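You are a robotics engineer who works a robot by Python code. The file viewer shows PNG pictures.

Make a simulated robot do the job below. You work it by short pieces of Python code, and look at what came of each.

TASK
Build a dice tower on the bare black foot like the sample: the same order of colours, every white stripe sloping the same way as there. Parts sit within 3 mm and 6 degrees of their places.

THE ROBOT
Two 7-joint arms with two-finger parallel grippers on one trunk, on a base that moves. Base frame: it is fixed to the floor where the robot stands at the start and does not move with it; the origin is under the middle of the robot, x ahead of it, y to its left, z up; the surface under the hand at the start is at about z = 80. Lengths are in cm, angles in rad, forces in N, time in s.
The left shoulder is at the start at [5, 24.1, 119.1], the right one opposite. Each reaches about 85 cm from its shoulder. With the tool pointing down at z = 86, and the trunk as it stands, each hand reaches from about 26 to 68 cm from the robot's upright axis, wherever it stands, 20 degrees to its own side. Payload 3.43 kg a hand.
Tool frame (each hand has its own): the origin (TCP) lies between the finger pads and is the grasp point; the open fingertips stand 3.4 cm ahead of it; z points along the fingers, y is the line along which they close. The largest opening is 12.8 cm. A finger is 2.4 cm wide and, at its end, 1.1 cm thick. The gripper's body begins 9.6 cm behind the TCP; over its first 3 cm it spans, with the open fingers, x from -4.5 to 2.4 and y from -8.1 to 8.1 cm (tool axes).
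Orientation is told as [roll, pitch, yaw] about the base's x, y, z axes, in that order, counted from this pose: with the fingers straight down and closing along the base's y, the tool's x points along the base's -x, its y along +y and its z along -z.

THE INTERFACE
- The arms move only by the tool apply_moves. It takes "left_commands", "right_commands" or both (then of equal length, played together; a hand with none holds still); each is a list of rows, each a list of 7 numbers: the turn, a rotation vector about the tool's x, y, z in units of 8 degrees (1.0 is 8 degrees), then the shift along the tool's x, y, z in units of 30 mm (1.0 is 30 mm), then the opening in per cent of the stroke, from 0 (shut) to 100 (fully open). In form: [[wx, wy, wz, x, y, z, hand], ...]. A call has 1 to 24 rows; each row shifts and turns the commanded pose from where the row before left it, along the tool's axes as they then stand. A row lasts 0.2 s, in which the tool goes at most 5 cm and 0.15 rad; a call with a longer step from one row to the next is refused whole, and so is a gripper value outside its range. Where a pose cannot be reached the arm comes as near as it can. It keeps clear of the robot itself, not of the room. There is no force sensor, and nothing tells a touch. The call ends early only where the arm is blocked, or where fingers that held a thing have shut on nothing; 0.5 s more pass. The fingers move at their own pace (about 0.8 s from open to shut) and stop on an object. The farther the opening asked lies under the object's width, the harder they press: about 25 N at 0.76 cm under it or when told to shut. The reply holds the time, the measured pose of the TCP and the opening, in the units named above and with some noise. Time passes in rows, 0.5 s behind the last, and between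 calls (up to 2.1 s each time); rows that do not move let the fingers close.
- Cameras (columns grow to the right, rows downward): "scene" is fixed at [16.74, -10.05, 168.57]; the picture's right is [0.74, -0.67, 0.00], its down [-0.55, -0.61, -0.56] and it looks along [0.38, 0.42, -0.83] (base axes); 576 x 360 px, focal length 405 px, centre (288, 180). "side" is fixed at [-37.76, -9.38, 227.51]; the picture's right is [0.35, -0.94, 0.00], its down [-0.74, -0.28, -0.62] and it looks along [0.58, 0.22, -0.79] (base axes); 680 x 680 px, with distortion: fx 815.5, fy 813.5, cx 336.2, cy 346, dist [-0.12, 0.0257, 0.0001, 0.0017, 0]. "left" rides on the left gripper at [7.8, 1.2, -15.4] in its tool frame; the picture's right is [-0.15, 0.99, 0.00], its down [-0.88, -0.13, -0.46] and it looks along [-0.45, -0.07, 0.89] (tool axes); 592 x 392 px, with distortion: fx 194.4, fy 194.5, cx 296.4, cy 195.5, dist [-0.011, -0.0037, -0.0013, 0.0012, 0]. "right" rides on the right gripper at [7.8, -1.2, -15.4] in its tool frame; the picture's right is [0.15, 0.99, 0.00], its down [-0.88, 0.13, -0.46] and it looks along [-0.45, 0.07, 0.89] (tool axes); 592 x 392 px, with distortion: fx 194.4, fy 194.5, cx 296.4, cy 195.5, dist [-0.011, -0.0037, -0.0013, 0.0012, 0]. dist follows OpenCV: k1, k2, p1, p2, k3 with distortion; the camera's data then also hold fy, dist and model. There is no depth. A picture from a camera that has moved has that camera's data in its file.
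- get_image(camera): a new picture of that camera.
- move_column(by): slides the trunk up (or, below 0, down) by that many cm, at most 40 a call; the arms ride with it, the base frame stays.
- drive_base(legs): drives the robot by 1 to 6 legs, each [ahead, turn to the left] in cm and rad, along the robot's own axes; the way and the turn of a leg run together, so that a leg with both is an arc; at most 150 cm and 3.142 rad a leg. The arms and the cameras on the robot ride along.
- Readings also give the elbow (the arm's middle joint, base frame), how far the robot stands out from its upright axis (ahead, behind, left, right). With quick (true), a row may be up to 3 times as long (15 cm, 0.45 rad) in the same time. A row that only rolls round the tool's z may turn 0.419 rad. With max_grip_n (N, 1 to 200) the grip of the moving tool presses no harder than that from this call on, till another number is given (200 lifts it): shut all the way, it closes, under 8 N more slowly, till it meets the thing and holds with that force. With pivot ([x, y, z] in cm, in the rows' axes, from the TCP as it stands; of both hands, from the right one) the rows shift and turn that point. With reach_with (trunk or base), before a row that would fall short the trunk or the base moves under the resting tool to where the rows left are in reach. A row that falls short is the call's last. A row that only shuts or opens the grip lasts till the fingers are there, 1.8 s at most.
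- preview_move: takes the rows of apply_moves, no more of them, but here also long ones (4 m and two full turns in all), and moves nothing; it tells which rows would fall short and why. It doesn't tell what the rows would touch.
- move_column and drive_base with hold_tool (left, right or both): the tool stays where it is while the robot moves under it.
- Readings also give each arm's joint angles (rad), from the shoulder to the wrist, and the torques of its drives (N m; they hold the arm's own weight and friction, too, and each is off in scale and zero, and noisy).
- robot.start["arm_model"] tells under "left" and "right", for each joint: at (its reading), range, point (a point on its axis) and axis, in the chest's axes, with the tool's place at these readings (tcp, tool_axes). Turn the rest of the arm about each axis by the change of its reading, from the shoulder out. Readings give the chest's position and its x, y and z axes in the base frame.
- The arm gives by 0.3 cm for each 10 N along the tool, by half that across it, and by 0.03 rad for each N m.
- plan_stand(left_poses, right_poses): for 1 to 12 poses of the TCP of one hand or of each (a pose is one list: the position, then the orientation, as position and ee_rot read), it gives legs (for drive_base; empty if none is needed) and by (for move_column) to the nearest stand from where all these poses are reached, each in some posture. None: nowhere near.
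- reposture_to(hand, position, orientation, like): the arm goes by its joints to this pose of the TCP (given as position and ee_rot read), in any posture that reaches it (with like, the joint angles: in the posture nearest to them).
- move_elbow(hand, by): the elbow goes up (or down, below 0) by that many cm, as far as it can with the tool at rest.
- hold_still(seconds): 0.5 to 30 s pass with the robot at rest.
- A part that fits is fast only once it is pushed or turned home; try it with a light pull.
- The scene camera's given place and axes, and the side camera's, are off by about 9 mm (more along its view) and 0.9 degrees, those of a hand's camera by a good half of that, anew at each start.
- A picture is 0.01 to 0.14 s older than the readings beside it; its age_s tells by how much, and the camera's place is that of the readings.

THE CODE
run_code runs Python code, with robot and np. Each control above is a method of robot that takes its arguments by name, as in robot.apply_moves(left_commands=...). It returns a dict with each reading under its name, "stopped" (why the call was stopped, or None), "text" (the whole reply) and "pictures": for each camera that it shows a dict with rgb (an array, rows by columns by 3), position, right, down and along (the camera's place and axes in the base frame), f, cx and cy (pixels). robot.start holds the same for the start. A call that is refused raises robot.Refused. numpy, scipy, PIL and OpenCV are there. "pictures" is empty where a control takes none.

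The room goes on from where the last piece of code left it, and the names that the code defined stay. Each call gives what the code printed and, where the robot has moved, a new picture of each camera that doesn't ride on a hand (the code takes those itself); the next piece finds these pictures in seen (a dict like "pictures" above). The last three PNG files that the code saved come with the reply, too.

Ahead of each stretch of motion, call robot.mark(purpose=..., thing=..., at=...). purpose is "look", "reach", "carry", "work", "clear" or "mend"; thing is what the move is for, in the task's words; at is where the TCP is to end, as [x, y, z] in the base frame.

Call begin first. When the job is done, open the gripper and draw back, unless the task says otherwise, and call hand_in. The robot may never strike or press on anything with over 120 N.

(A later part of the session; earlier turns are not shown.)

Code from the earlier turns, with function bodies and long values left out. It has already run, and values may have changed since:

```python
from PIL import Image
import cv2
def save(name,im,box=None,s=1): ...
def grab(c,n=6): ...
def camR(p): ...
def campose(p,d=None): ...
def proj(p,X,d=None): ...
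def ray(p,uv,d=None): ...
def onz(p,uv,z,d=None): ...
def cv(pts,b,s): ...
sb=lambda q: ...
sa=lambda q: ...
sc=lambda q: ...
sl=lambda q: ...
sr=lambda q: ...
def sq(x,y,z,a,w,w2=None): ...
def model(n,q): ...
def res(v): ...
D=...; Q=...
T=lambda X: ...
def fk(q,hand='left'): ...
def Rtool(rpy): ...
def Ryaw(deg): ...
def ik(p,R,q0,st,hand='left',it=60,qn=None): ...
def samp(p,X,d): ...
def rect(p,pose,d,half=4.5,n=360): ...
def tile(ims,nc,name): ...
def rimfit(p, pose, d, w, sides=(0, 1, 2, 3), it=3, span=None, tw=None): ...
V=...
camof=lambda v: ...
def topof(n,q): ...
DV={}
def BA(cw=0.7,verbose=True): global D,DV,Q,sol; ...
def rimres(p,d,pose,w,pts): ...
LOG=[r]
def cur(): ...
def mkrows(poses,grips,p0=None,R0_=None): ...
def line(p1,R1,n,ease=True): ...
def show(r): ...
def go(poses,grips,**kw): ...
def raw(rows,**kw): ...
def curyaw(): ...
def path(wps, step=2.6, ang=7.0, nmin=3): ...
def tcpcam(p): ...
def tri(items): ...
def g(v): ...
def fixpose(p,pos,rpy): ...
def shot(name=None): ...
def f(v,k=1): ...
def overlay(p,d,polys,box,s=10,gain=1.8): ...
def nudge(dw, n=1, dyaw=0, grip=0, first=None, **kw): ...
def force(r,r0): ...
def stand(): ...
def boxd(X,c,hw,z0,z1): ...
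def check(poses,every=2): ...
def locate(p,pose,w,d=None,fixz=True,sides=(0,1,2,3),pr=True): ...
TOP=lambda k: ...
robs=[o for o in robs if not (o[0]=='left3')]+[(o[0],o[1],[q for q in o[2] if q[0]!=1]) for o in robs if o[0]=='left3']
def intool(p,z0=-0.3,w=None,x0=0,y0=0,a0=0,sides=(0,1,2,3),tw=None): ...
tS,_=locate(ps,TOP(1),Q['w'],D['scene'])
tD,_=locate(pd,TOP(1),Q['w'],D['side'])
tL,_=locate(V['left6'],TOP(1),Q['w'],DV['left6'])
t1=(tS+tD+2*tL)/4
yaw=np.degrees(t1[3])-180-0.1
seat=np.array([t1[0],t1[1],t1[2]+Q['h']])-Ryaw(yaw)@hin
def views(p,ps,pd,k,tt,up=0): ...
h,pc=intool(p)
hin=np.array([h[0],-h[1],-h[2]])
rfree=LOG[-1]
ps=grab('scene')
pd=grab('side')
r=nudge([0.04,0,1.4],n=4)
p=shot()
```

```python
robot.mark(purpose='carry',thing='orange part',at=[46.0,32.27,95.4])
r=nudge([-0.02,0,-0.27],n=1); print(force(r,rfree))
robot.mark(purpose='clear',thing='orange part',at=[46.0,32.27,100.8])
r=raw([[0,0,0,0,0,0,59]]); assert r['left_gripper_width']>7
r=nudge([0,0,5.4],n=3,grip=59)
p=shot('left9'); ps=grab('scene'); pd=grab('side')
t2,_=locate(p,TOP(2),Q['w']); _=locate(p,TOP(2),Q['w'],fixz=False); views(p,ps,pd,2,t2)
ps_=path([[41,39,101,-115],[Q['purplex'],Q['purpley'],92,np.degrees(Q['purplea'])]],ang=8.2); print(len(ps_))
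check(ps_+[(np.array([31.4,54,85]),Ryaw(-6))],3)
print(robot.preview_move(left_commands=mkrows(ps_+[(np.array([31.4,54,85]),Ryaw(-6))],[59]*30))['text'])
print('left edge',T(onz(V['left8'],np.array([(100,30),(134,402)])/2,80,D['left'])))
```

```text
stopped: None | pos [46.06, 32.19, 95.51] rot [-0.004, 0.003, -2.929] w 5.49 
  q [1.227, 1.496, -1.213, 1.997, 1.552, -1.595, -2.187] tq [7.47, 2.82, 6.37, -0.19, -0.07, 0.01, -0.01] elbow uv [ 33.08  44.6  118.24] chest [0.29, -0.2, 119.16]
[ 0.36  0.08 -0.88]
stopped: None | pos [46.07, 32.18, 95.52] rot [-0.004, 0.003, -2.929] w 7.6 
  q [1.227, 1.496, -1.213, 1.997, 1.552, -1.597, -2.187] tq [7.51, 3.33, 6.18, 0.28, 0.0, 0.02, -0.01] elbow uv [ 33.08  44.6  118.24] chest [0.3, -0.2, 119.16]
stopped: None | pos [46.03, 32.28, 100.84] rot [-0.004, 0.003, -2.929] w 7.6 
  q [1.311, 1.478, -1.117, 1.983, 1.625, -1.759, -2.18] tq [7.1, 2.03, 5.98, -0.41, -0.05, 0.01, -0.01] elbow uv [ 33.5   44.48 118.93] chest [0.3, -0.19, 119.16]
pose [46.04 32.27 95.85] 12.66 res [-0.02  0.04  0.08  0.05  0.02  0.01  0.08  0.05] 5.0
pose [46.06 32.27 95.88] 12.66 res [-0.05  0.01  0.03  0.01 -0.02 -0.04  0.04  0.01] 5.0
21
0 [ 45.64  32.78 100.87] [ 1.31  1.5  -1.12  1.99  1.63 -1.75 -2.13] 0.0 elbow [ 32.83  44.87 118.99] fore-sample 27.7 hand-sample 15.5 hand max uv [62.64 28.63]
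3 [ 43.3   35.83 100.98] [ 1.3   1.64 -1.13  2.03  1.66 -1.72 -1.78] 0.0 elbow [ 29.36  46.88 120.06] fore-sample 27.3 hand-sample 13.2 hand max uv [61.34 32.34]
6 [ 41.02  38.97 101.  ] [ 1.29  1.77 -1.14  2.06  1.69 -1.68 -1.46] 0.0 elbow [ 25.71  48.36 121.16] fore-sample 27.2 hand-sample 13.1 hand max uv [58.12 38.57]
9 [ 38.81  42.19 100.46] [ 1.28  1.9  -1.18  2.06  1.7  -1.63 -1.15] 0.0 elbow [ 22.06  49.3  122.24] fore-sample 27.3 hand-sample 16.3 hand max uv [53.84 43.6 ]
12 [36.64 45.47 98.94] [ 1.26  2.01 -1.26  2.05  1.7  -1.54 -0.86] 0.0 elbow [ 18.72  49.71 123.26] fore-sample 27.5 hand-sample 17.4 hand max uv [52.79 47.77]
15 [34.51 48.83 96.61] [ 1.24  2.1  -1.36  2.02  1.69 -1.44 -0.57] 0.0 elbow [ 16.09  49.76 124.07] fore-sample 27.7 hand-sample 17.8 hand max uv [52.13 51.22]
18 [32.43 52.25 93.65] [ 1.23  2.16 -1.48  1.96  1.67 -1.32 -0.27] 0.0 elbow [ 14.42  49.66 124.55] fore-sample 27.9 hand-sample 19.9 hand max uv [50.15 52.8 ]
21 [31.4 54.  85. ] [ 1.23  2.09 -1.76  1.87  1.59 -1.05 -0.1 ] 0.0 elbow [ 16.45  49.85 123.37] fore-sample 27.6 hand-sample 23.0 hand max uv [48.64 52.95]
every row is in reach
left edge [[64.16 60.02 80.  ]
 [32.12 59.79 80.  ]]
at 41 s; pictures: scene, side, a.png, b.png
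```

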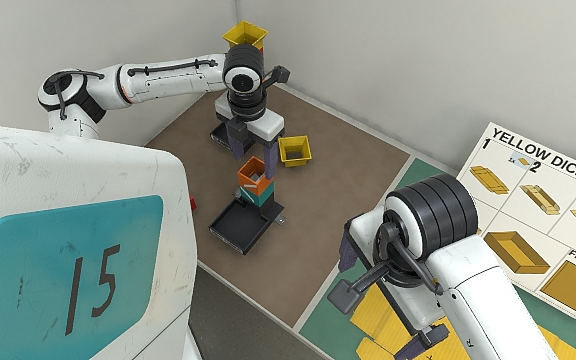

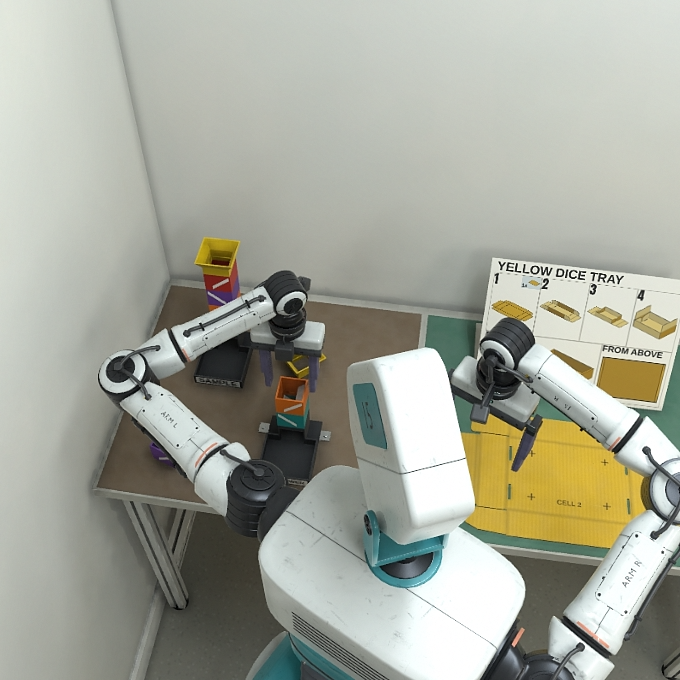

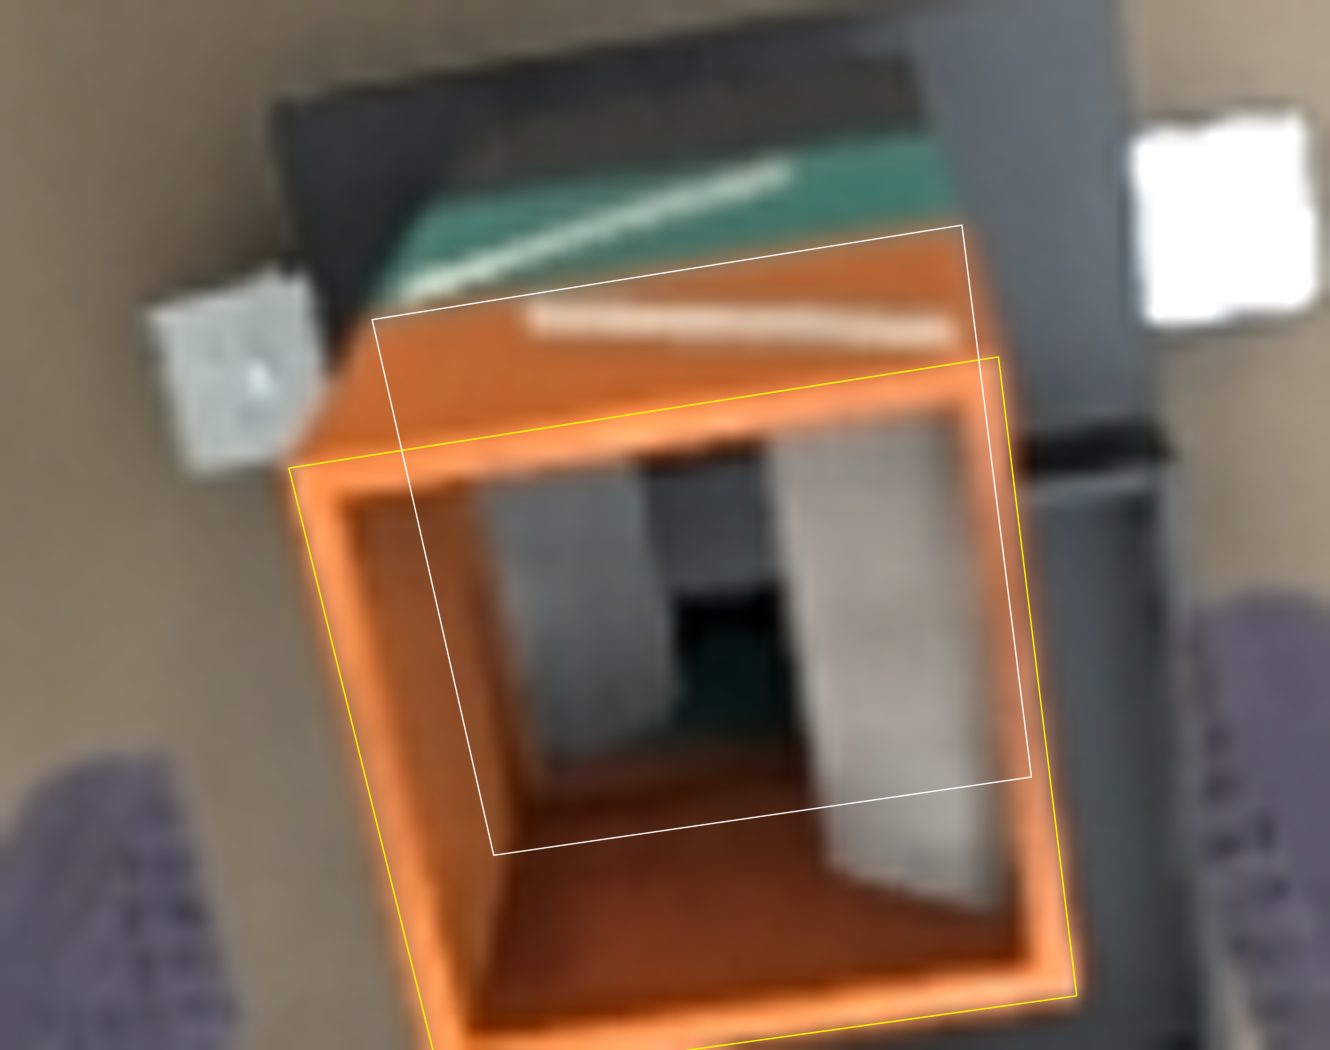

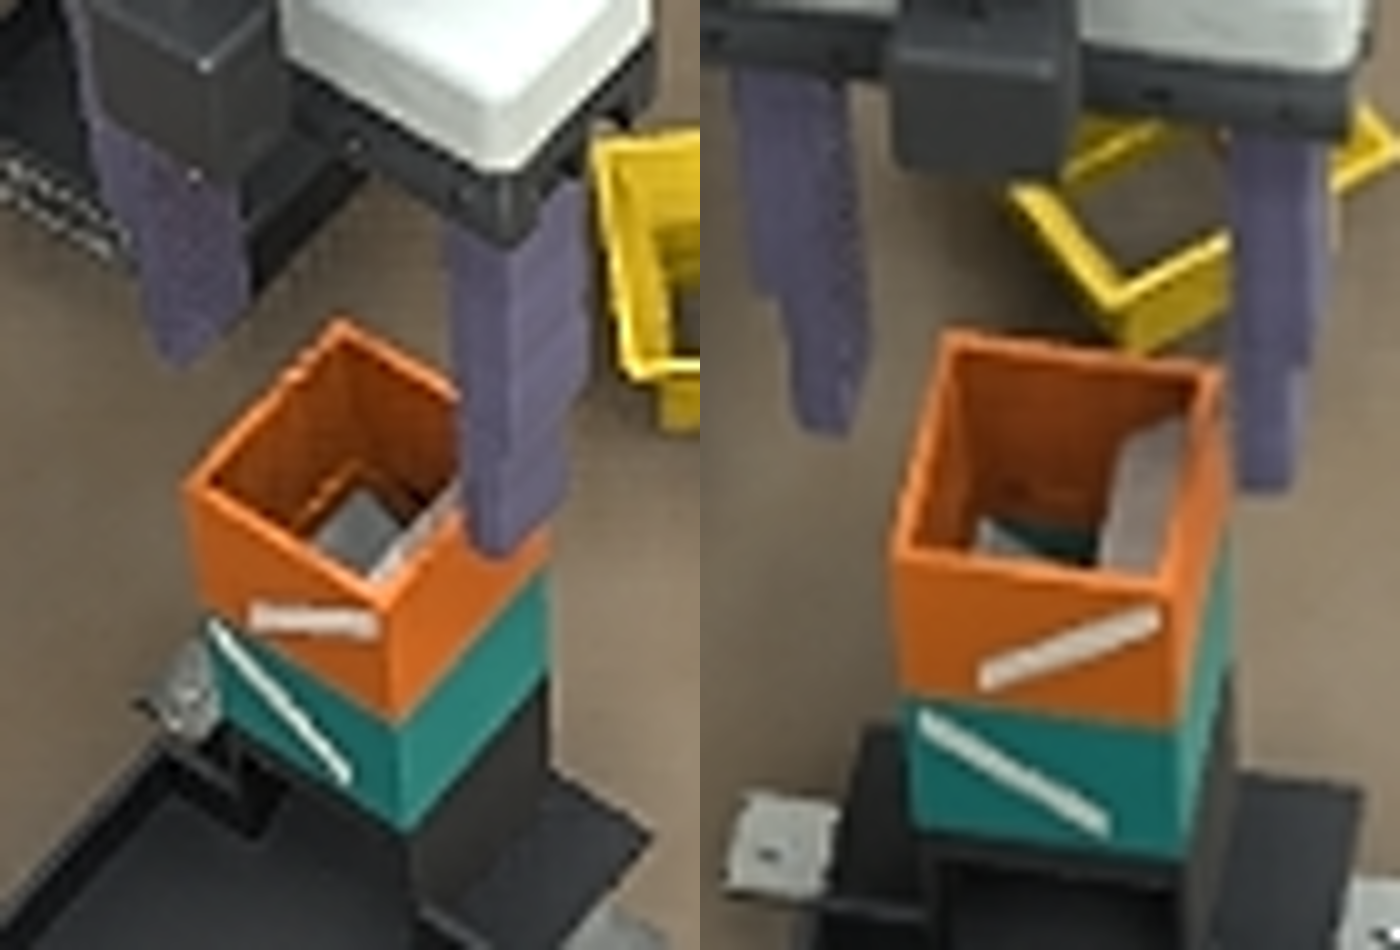

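```python
robot.mark(purpose='reach',thing='purple part',at=[31.4,54.0,85.0])
r=go(ps_,59)
p=shot('left10'); pp,pts=locate(p,*topof('purple',Q)); _=locate(p,*topof('purple',Q),fixz=False); pr_,_=locate(p,*topof('red',Q))
save('a.png',p['rgb'],None,2)
Rg=Ryaw(np.degrees(pp[3])); print('red corners in grasp frame',(sq(*pr_,Q['w'])-[pp[0],pp[1],85])@Rg)
```

```text
stopped: None | pos [31.33, 53.94, 91.96] rot [-0.006, -0.002, -0.099] w 7.6 
  q [1.281, 2.183, -1.571, 1.932, 1.653, -1.29, -0.12] tq [-1.37, 3.16, 5.88, -0.19, -0.06, 0.02, -0.05] elbow uv [ 13.42  49.7  123.82] chest [0.3, -0.2, 119.14]
pose [31.51 53.96 85.33] -6.07 res [-0.12 -0.11 -0.13  0.26 -0.02 -0.17  0.2  -0.06] 3.7
pose [31.52 53.96 85.32] -6.07 res [-0.11 -0.1  -0.12  0.28 -0.01 -0.15  0.22 -0.05] 3.7
pose [30.68 44.35 85.33] 12.84 res [-0.13 -3.12 -0.46  0.36 -1.89 -0.88 -0.38  0.3 ] 7.5
red corners in grasp frame [[ -1.92  -6.11  -0.33]
 [ -3.73 -11.38  -0.33]
 [  1.54 -13.18  -0.33]
 [  3.34  -7.92  -0.33]]
at 46 s; pictures: scene, side, a.png
```

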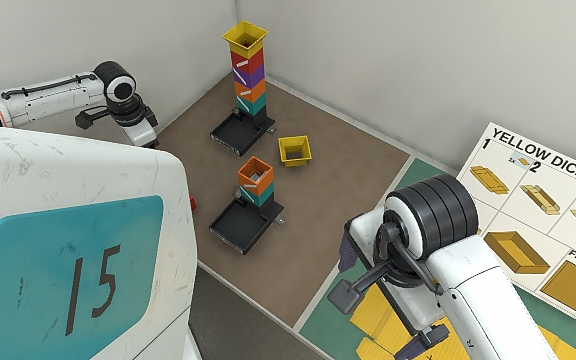

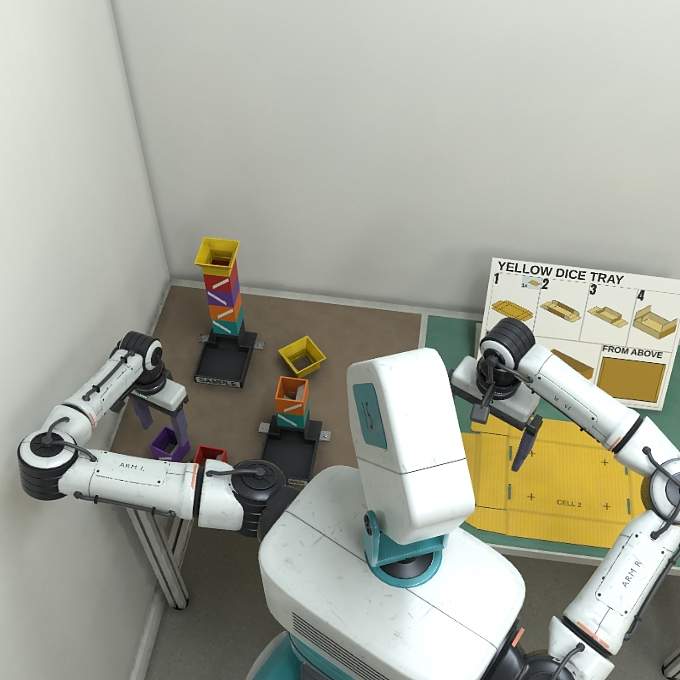

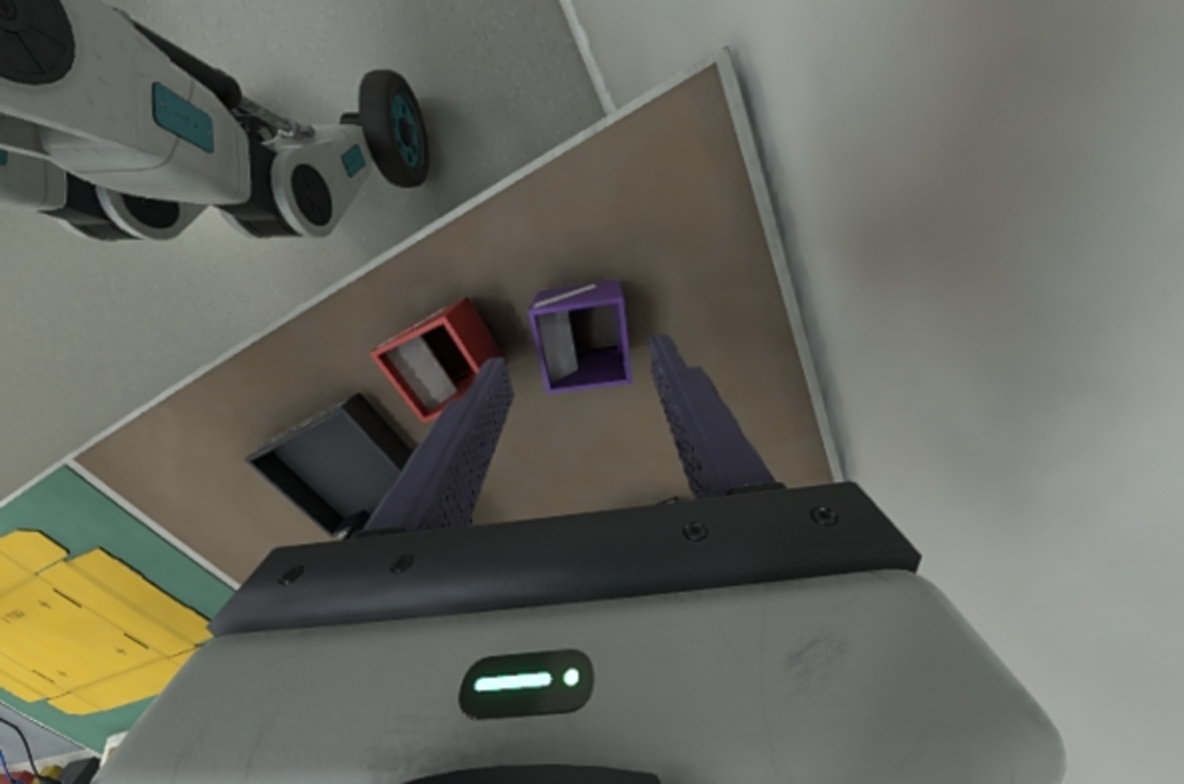

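```python
robot.mark(purpose='reach',thing='purple part',at=[31.5,54.0,85.0])
r=go(path([[31.48,53.98,85.05,-6.07]],step=2),56)
r=raw([[0,0,0,0,0,0,0]]); assert 5.2<r['left_gripper_width']<5.7
pg=shot(); h0,pc=intool(pg)
robot.mark(purpose='carry',thing='purple part',at=[46.0,32.27,100.3])
ps_=path([[31.5,53.98,87,-6.2],[32,53.5,92.5,-14],[36,47,100,-70],[41,39.3,103,-138]],step=2.2,ang=8.2); print(len(ps_))
pv=robot.preview_move(left_commands=mkrows(ps_+[(np.array([46,32.3,102]),Ryaw(-167.4))],[0]*30))['text']; print(pv)
assert pv.startswith('every')
r=go(ps_,0)
p=shot(); h,pc=intool(p)
tile([cv2.resize(np.clip(x['rgbf'][130:250,230:350]*1.5,0,255),None,fx=6,fy=6,interpolation=cv2.INTER_CUBIC) for x in (pg,p)],2,'a.png')
```

```text
stopped: None | pos [31.51, 54.0, 85.15] rot [-0.004, 0.006, -0.111] w 7.2 
  q [1.251, 2.084, -1.768, 1.871, 1.588, -1.08, -0.098] tq [-0.25, 4.26, 5.45, -0.39, 0.02, 0.05, -0.05] elbow uv [ 16.63  49.72 122.83] chest [0.29, -0.2, 119.14]
stopped: None | pos [31.52, 54.0, 85.13] rot [0.003, 0.006, -0.11] w 5.51 
  q [1.25, 2.086, -1.768, 1.878, 1.58, -1.073, -0.091] tq [-0.21, 3.84, 5.54, -0.2, 0.02, -0.06, -0.01] elbow uv [ 16.36  50.12 123.06] chest [0.29, -0.2, 119.14]
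in tool x,y,z,yaw(up) -0.01 0.014 -0.243 0.2 res [ 0.   -0.08  0.19 -0.13 -0.02 -0.08 -0.18  0.24] 5.7
20
every row is in reach
stopped: None | pos [40.84, 39.42, 103.12] rot [0.012, -0.001, -2.405] w 5.51 
  q [1.328, 1.777, -1.108, 2.044, 1.721, -1.737, -1.871] tq [4.72, 2.94, 6.08, -0.44, 0.08, 0.08, 0.0] elbow uv [ 25.38  48.54 121.03] chest [0.28, -0.19, 119.18]
in tool x,y,z,yaw(up) -0.279 0.013 0.33 1.22 res [ 0.61  0.85 -0.97 -0.56  0.78  1.15 -0.27 -1.17] 7.5
at 54 s; pictures: scene, side, a.png
```

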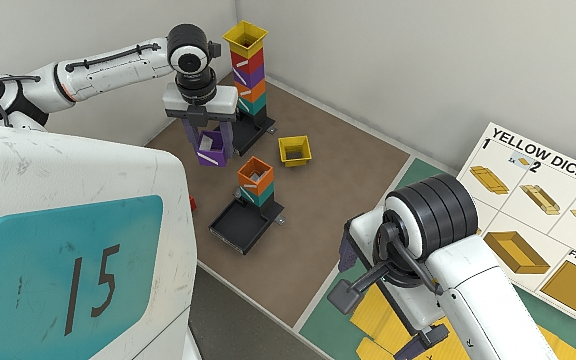

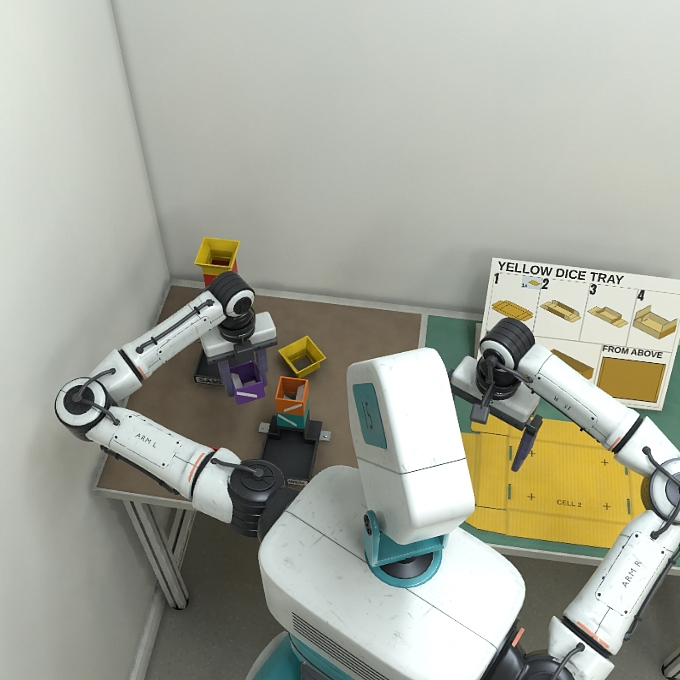

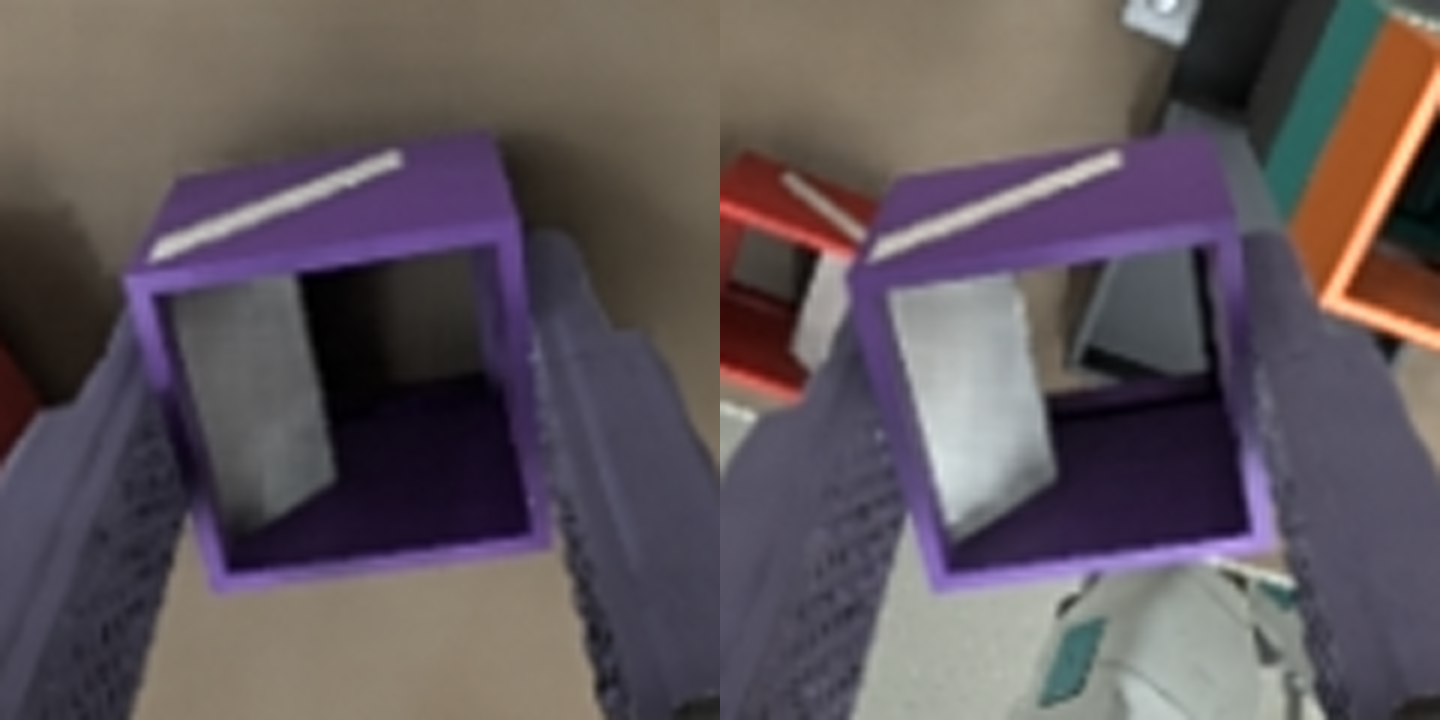

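```python
def plugtool(pg,h0,hh=5.3):
    hin=np.array([h0[0],-h0[1],-h0[2]]); dn=pg['Rt'].T@[0,0,-1]; dn[1]=0
    return hin,hin+hh*dn
hin,plug=plugtool(pg,h0); print(hin,plug)
t2[:2]=(t2[:2]*2+[Q['footx'],Q['footy']])/3
yaw=np.degrees(t2[3])-180-0.2
seat=np.array([t2[0],t2[1],t2[2]+Q['h']-5.3])-Ryaw(yaw)@plug; print('seat',seat,yaw)
LEV=0.9
robot.mark(purpose='carry',thing='purple part',at=[float(x) for x in seat])
r=go(path([[44.8,33.9,103,-160],[seat[0],seat[1],seat[2]+1.3,yaw]],step=2,ang=7),0)
p=shot(); ps=grab('scene'); pd=grab('side'); views(p,ps,pd,2,t2)
err=p['tcp']+p['Rt']@plug-t2[:3]; print('plug - target',err,'yaw err',curyaw()-yaw)
```

```text
[-0.01  0.01 -0.24] [-0.03  0.01  5.06]
seat [ 46.05  32.29 100.43] -167.53696395114076
stopped: None | pos [46.16, 32.06, 101.57] rot [-0.009, 0.0, -2.927] w 5.51 
  q [1.295, 1.461, -1.079, 1.972, 1.627, -1.789, -2.173] tq [7.39, 3.16, 6.33, 0.06, 0.01, 0.06, 0.04] elbow uv [ 33.98  44.13 118.75] chest [0.3, -0.2, 119.18]
plug - target [ 0.1  -0.19  0.67] yaw err -0.16778268365121107
at 55 s; pictures: scene, side, a.png, b.png
```

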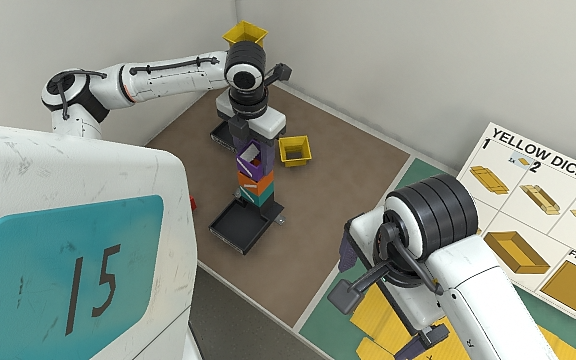

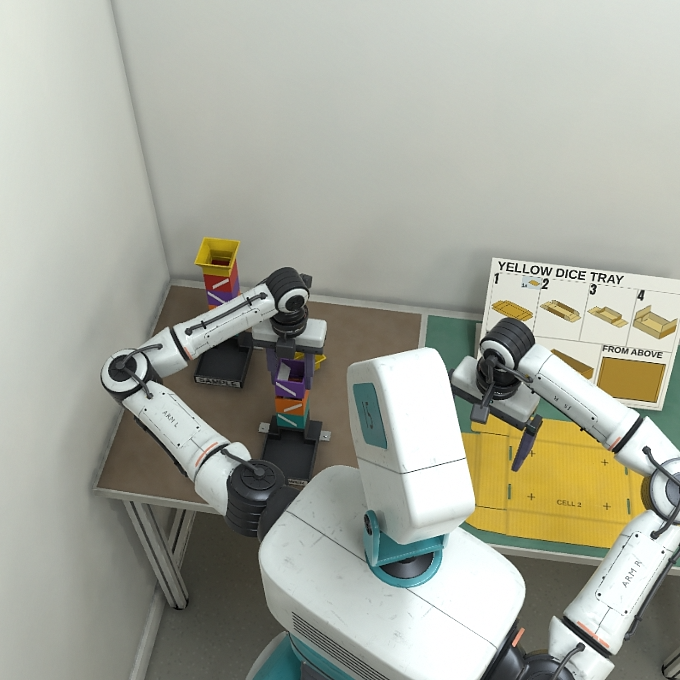

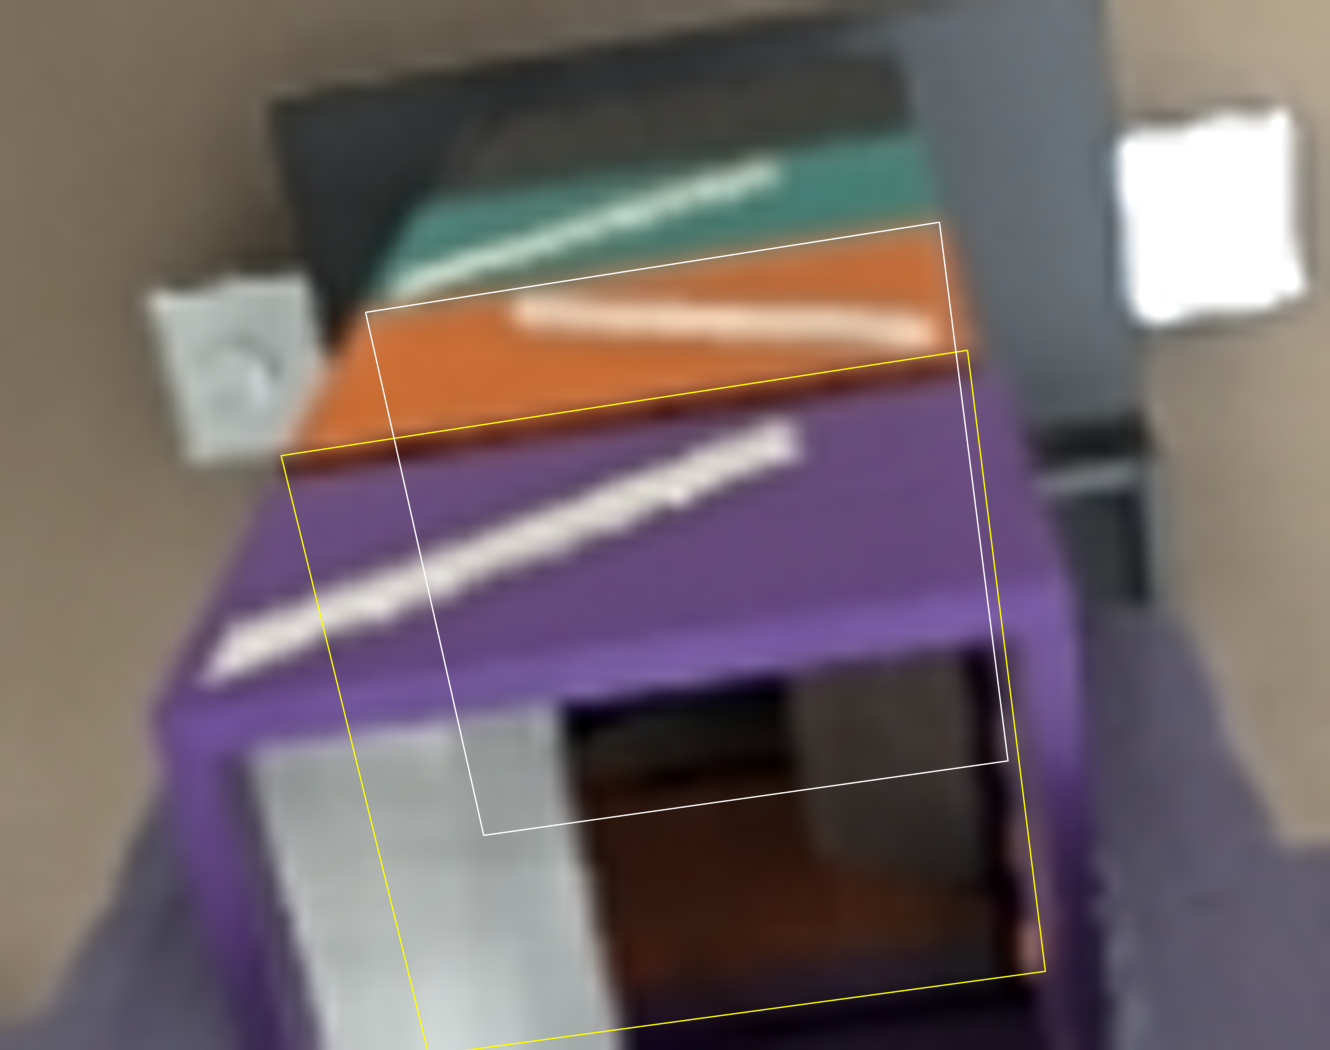

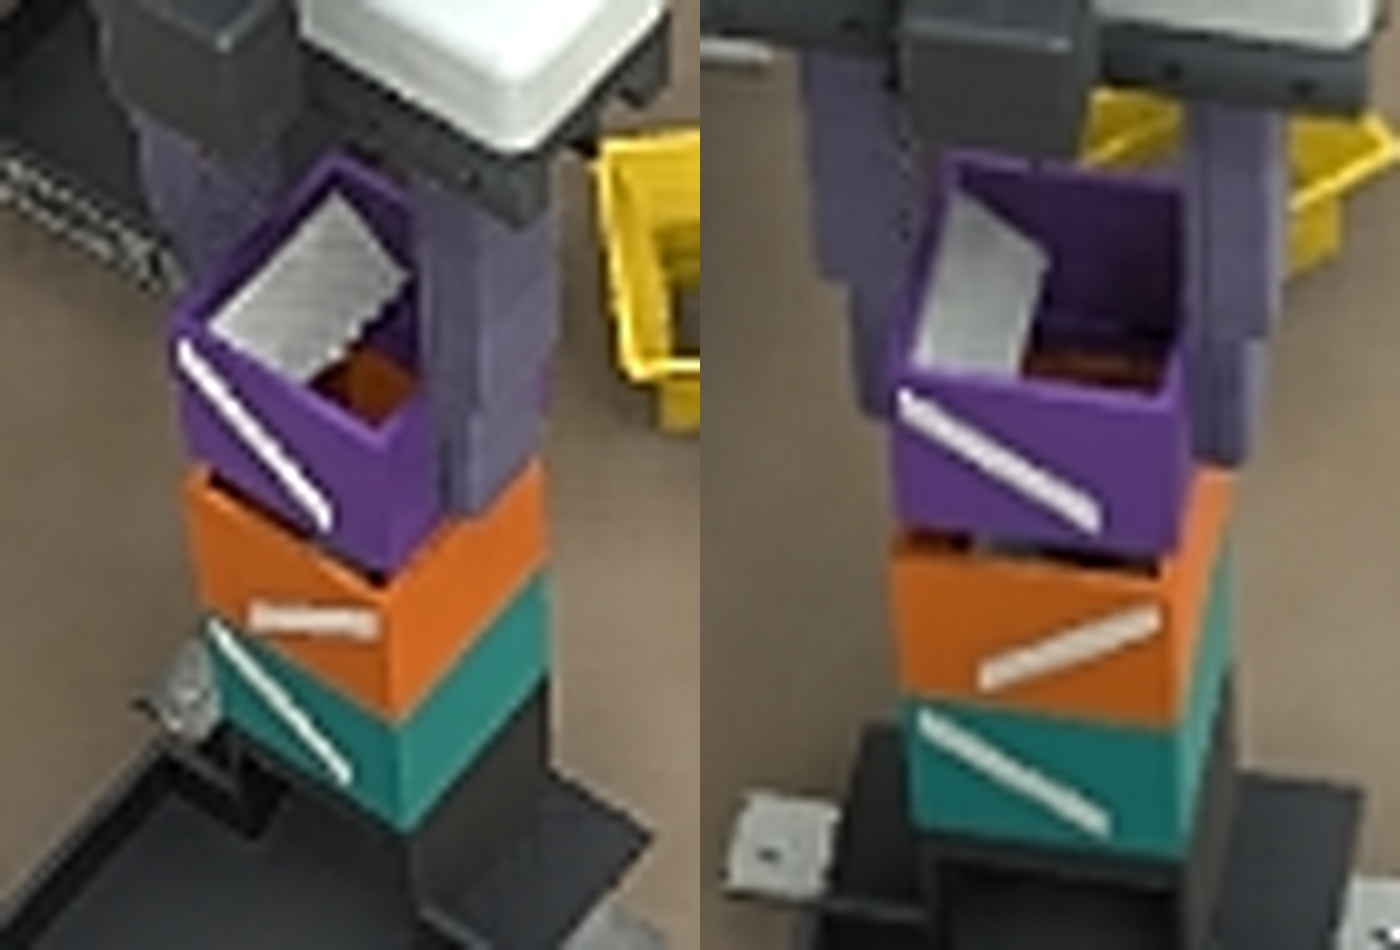

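```python
rfree=LOG[-1]
r=nudge([-0.08,0.14,-1.35],n=6,first=2,dyaw=0.1); print(force(r,rfree),'seat',seat)
p=shot(); ps=grab('scene'); pd=grab('side'); views(p,ps,pd,2,t2)
```

```text
stopped: None | pos [46.12, 32.4, 100.32] rot [-0.005, 0.003, -2.924] w 5.51 
  q [1.269, 1.482, -1.093, 1.983, 1.613, -1.745, -2.18] tq [6.78, 3.14, 5.73, 0.15, 0.05, 0.04, 0.0] elbow uv [ 33.62  44.65 119.01] chest [0.28, -0.2, 119.19]
[-0.16 -0.03 -1.86] seat [ 46.05  32.29 100.43]
at 57 s; pictures: scene, side, a.png, b.png
```

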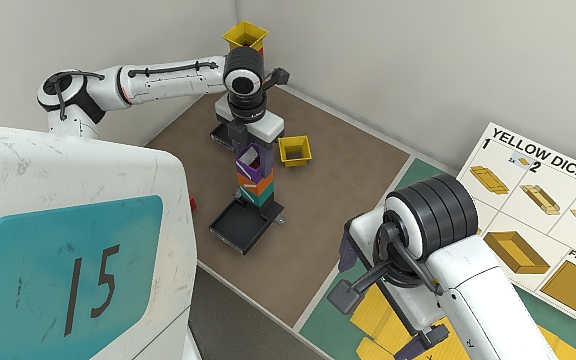

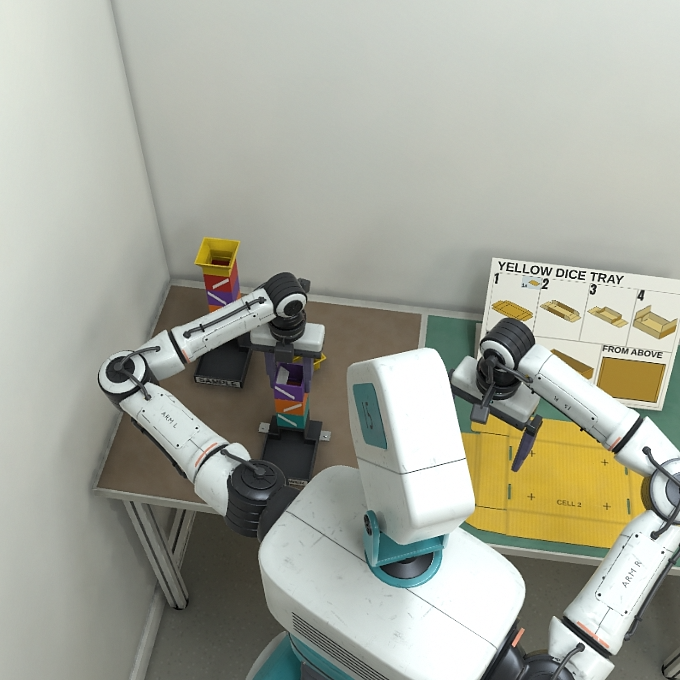

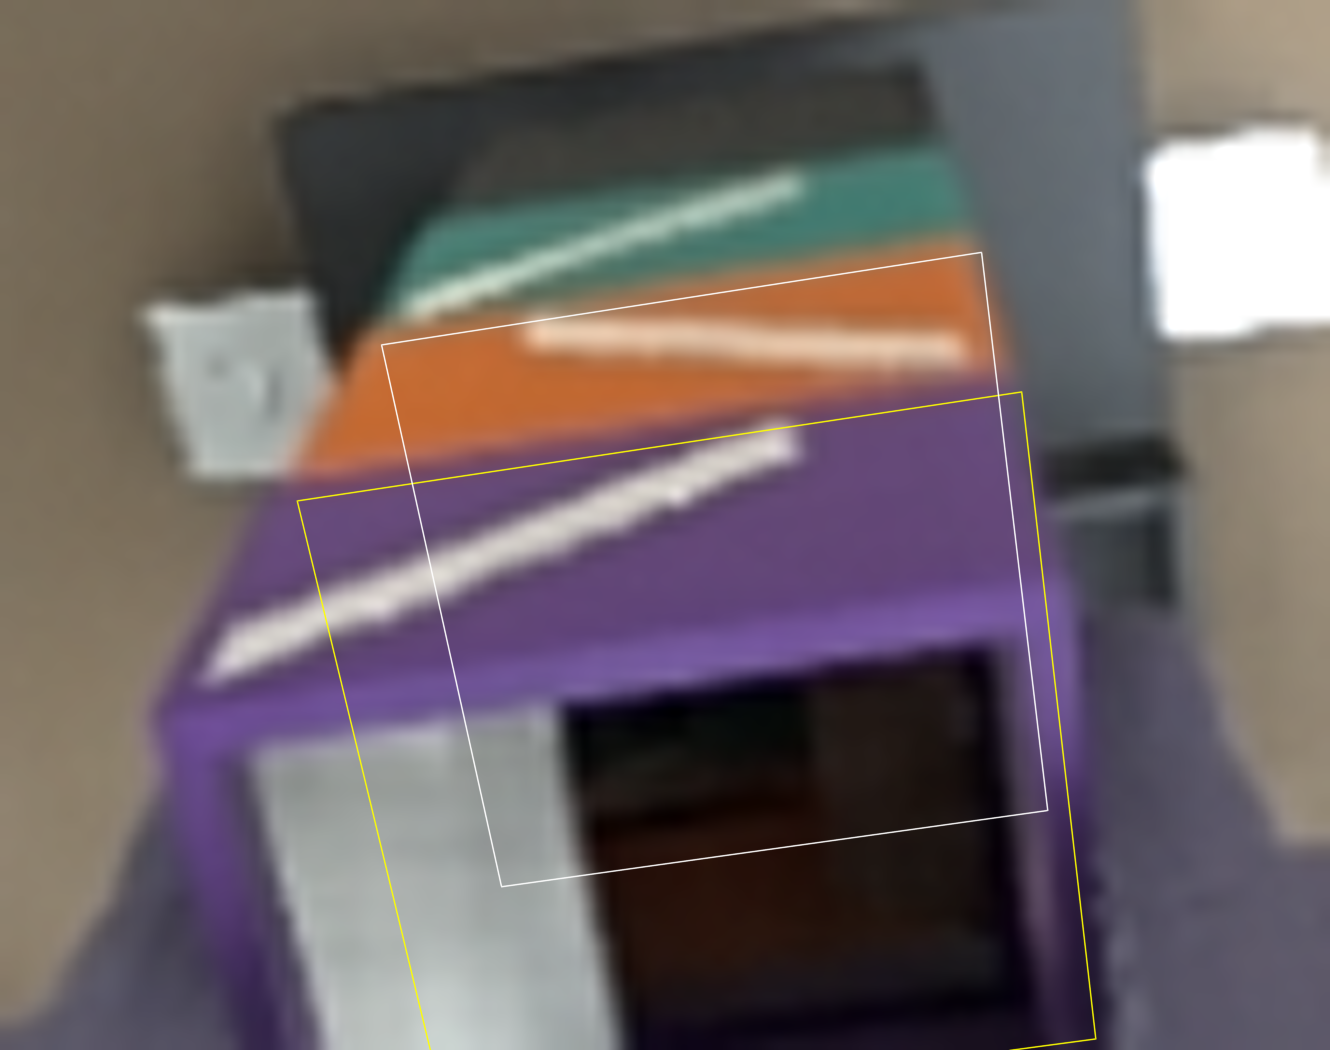

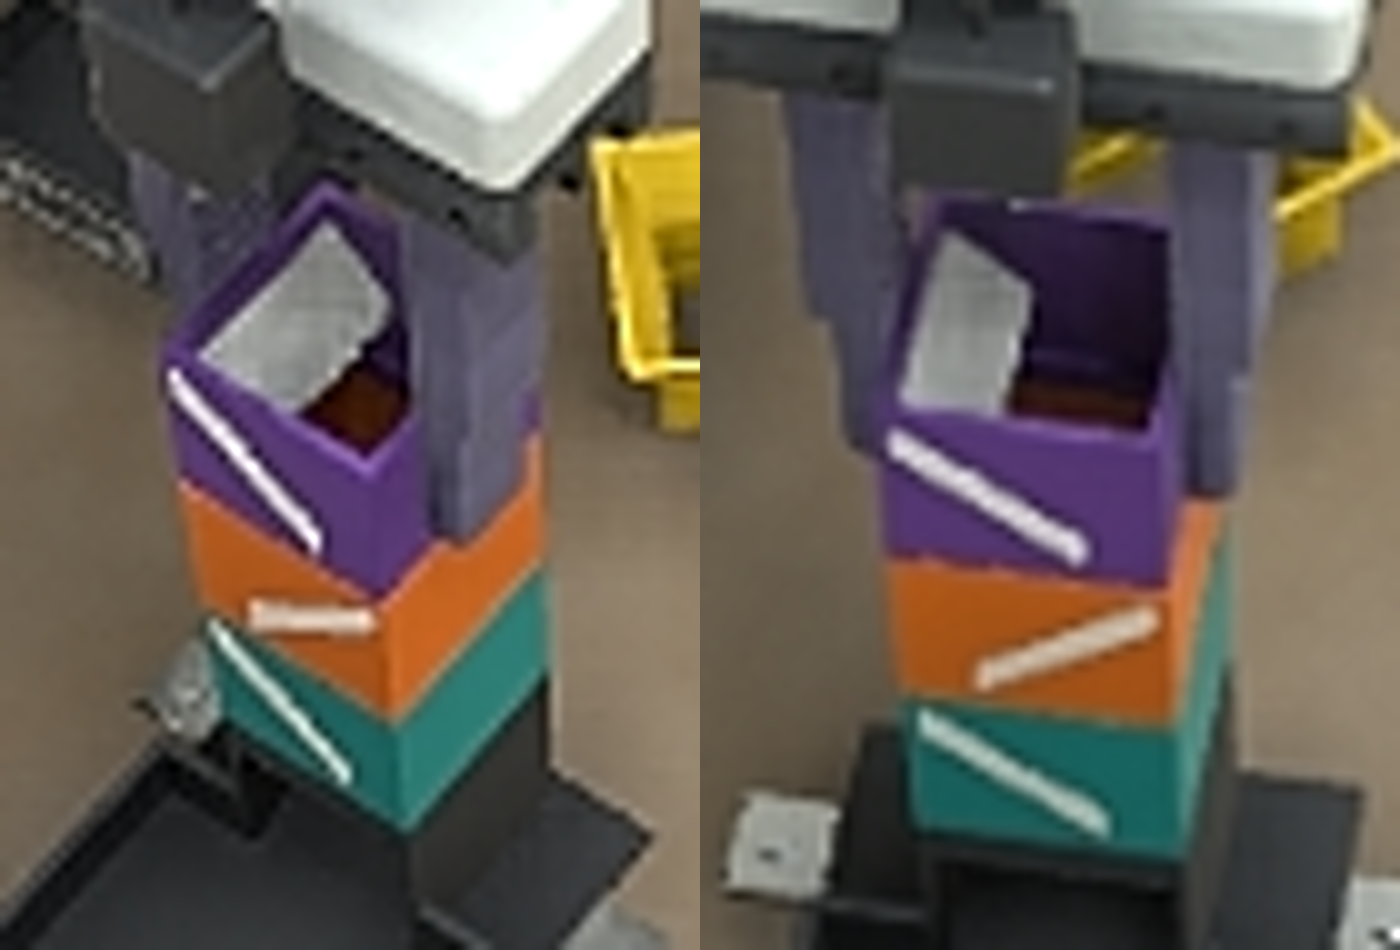

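```python
r=nudge([-0.06,-0.1,0],n=1); print(force(r,rfree))
p=shot(); ps=grab('scene'); pd=grab('side'); views(p,ps,pd,2,np.array(TOP(2)))
print(p['tcp']+p['Rt']@plug-TOP(2)[:3])
```

```text
stopped: None | pos [45.95, 32.25, 100.43] rot [-0.005, 0.003, -2.923] w 5.51 
  q [1.267, 1.485, -1.093, 1.99, 1.614, -1.742, -2.176] tq [5.74, 3.05, 5.13, 0.46, 0.34, -0.17, -0.01] elbow uv [ 33.41  44.75 118.4 ] chest [0.29, -0.21, 119.18]
[-1.4  -0.3  -3.44]
[-0.05 -0.   -0.47]
at 57 s; pictures: scene, side, a.png, b.png
```

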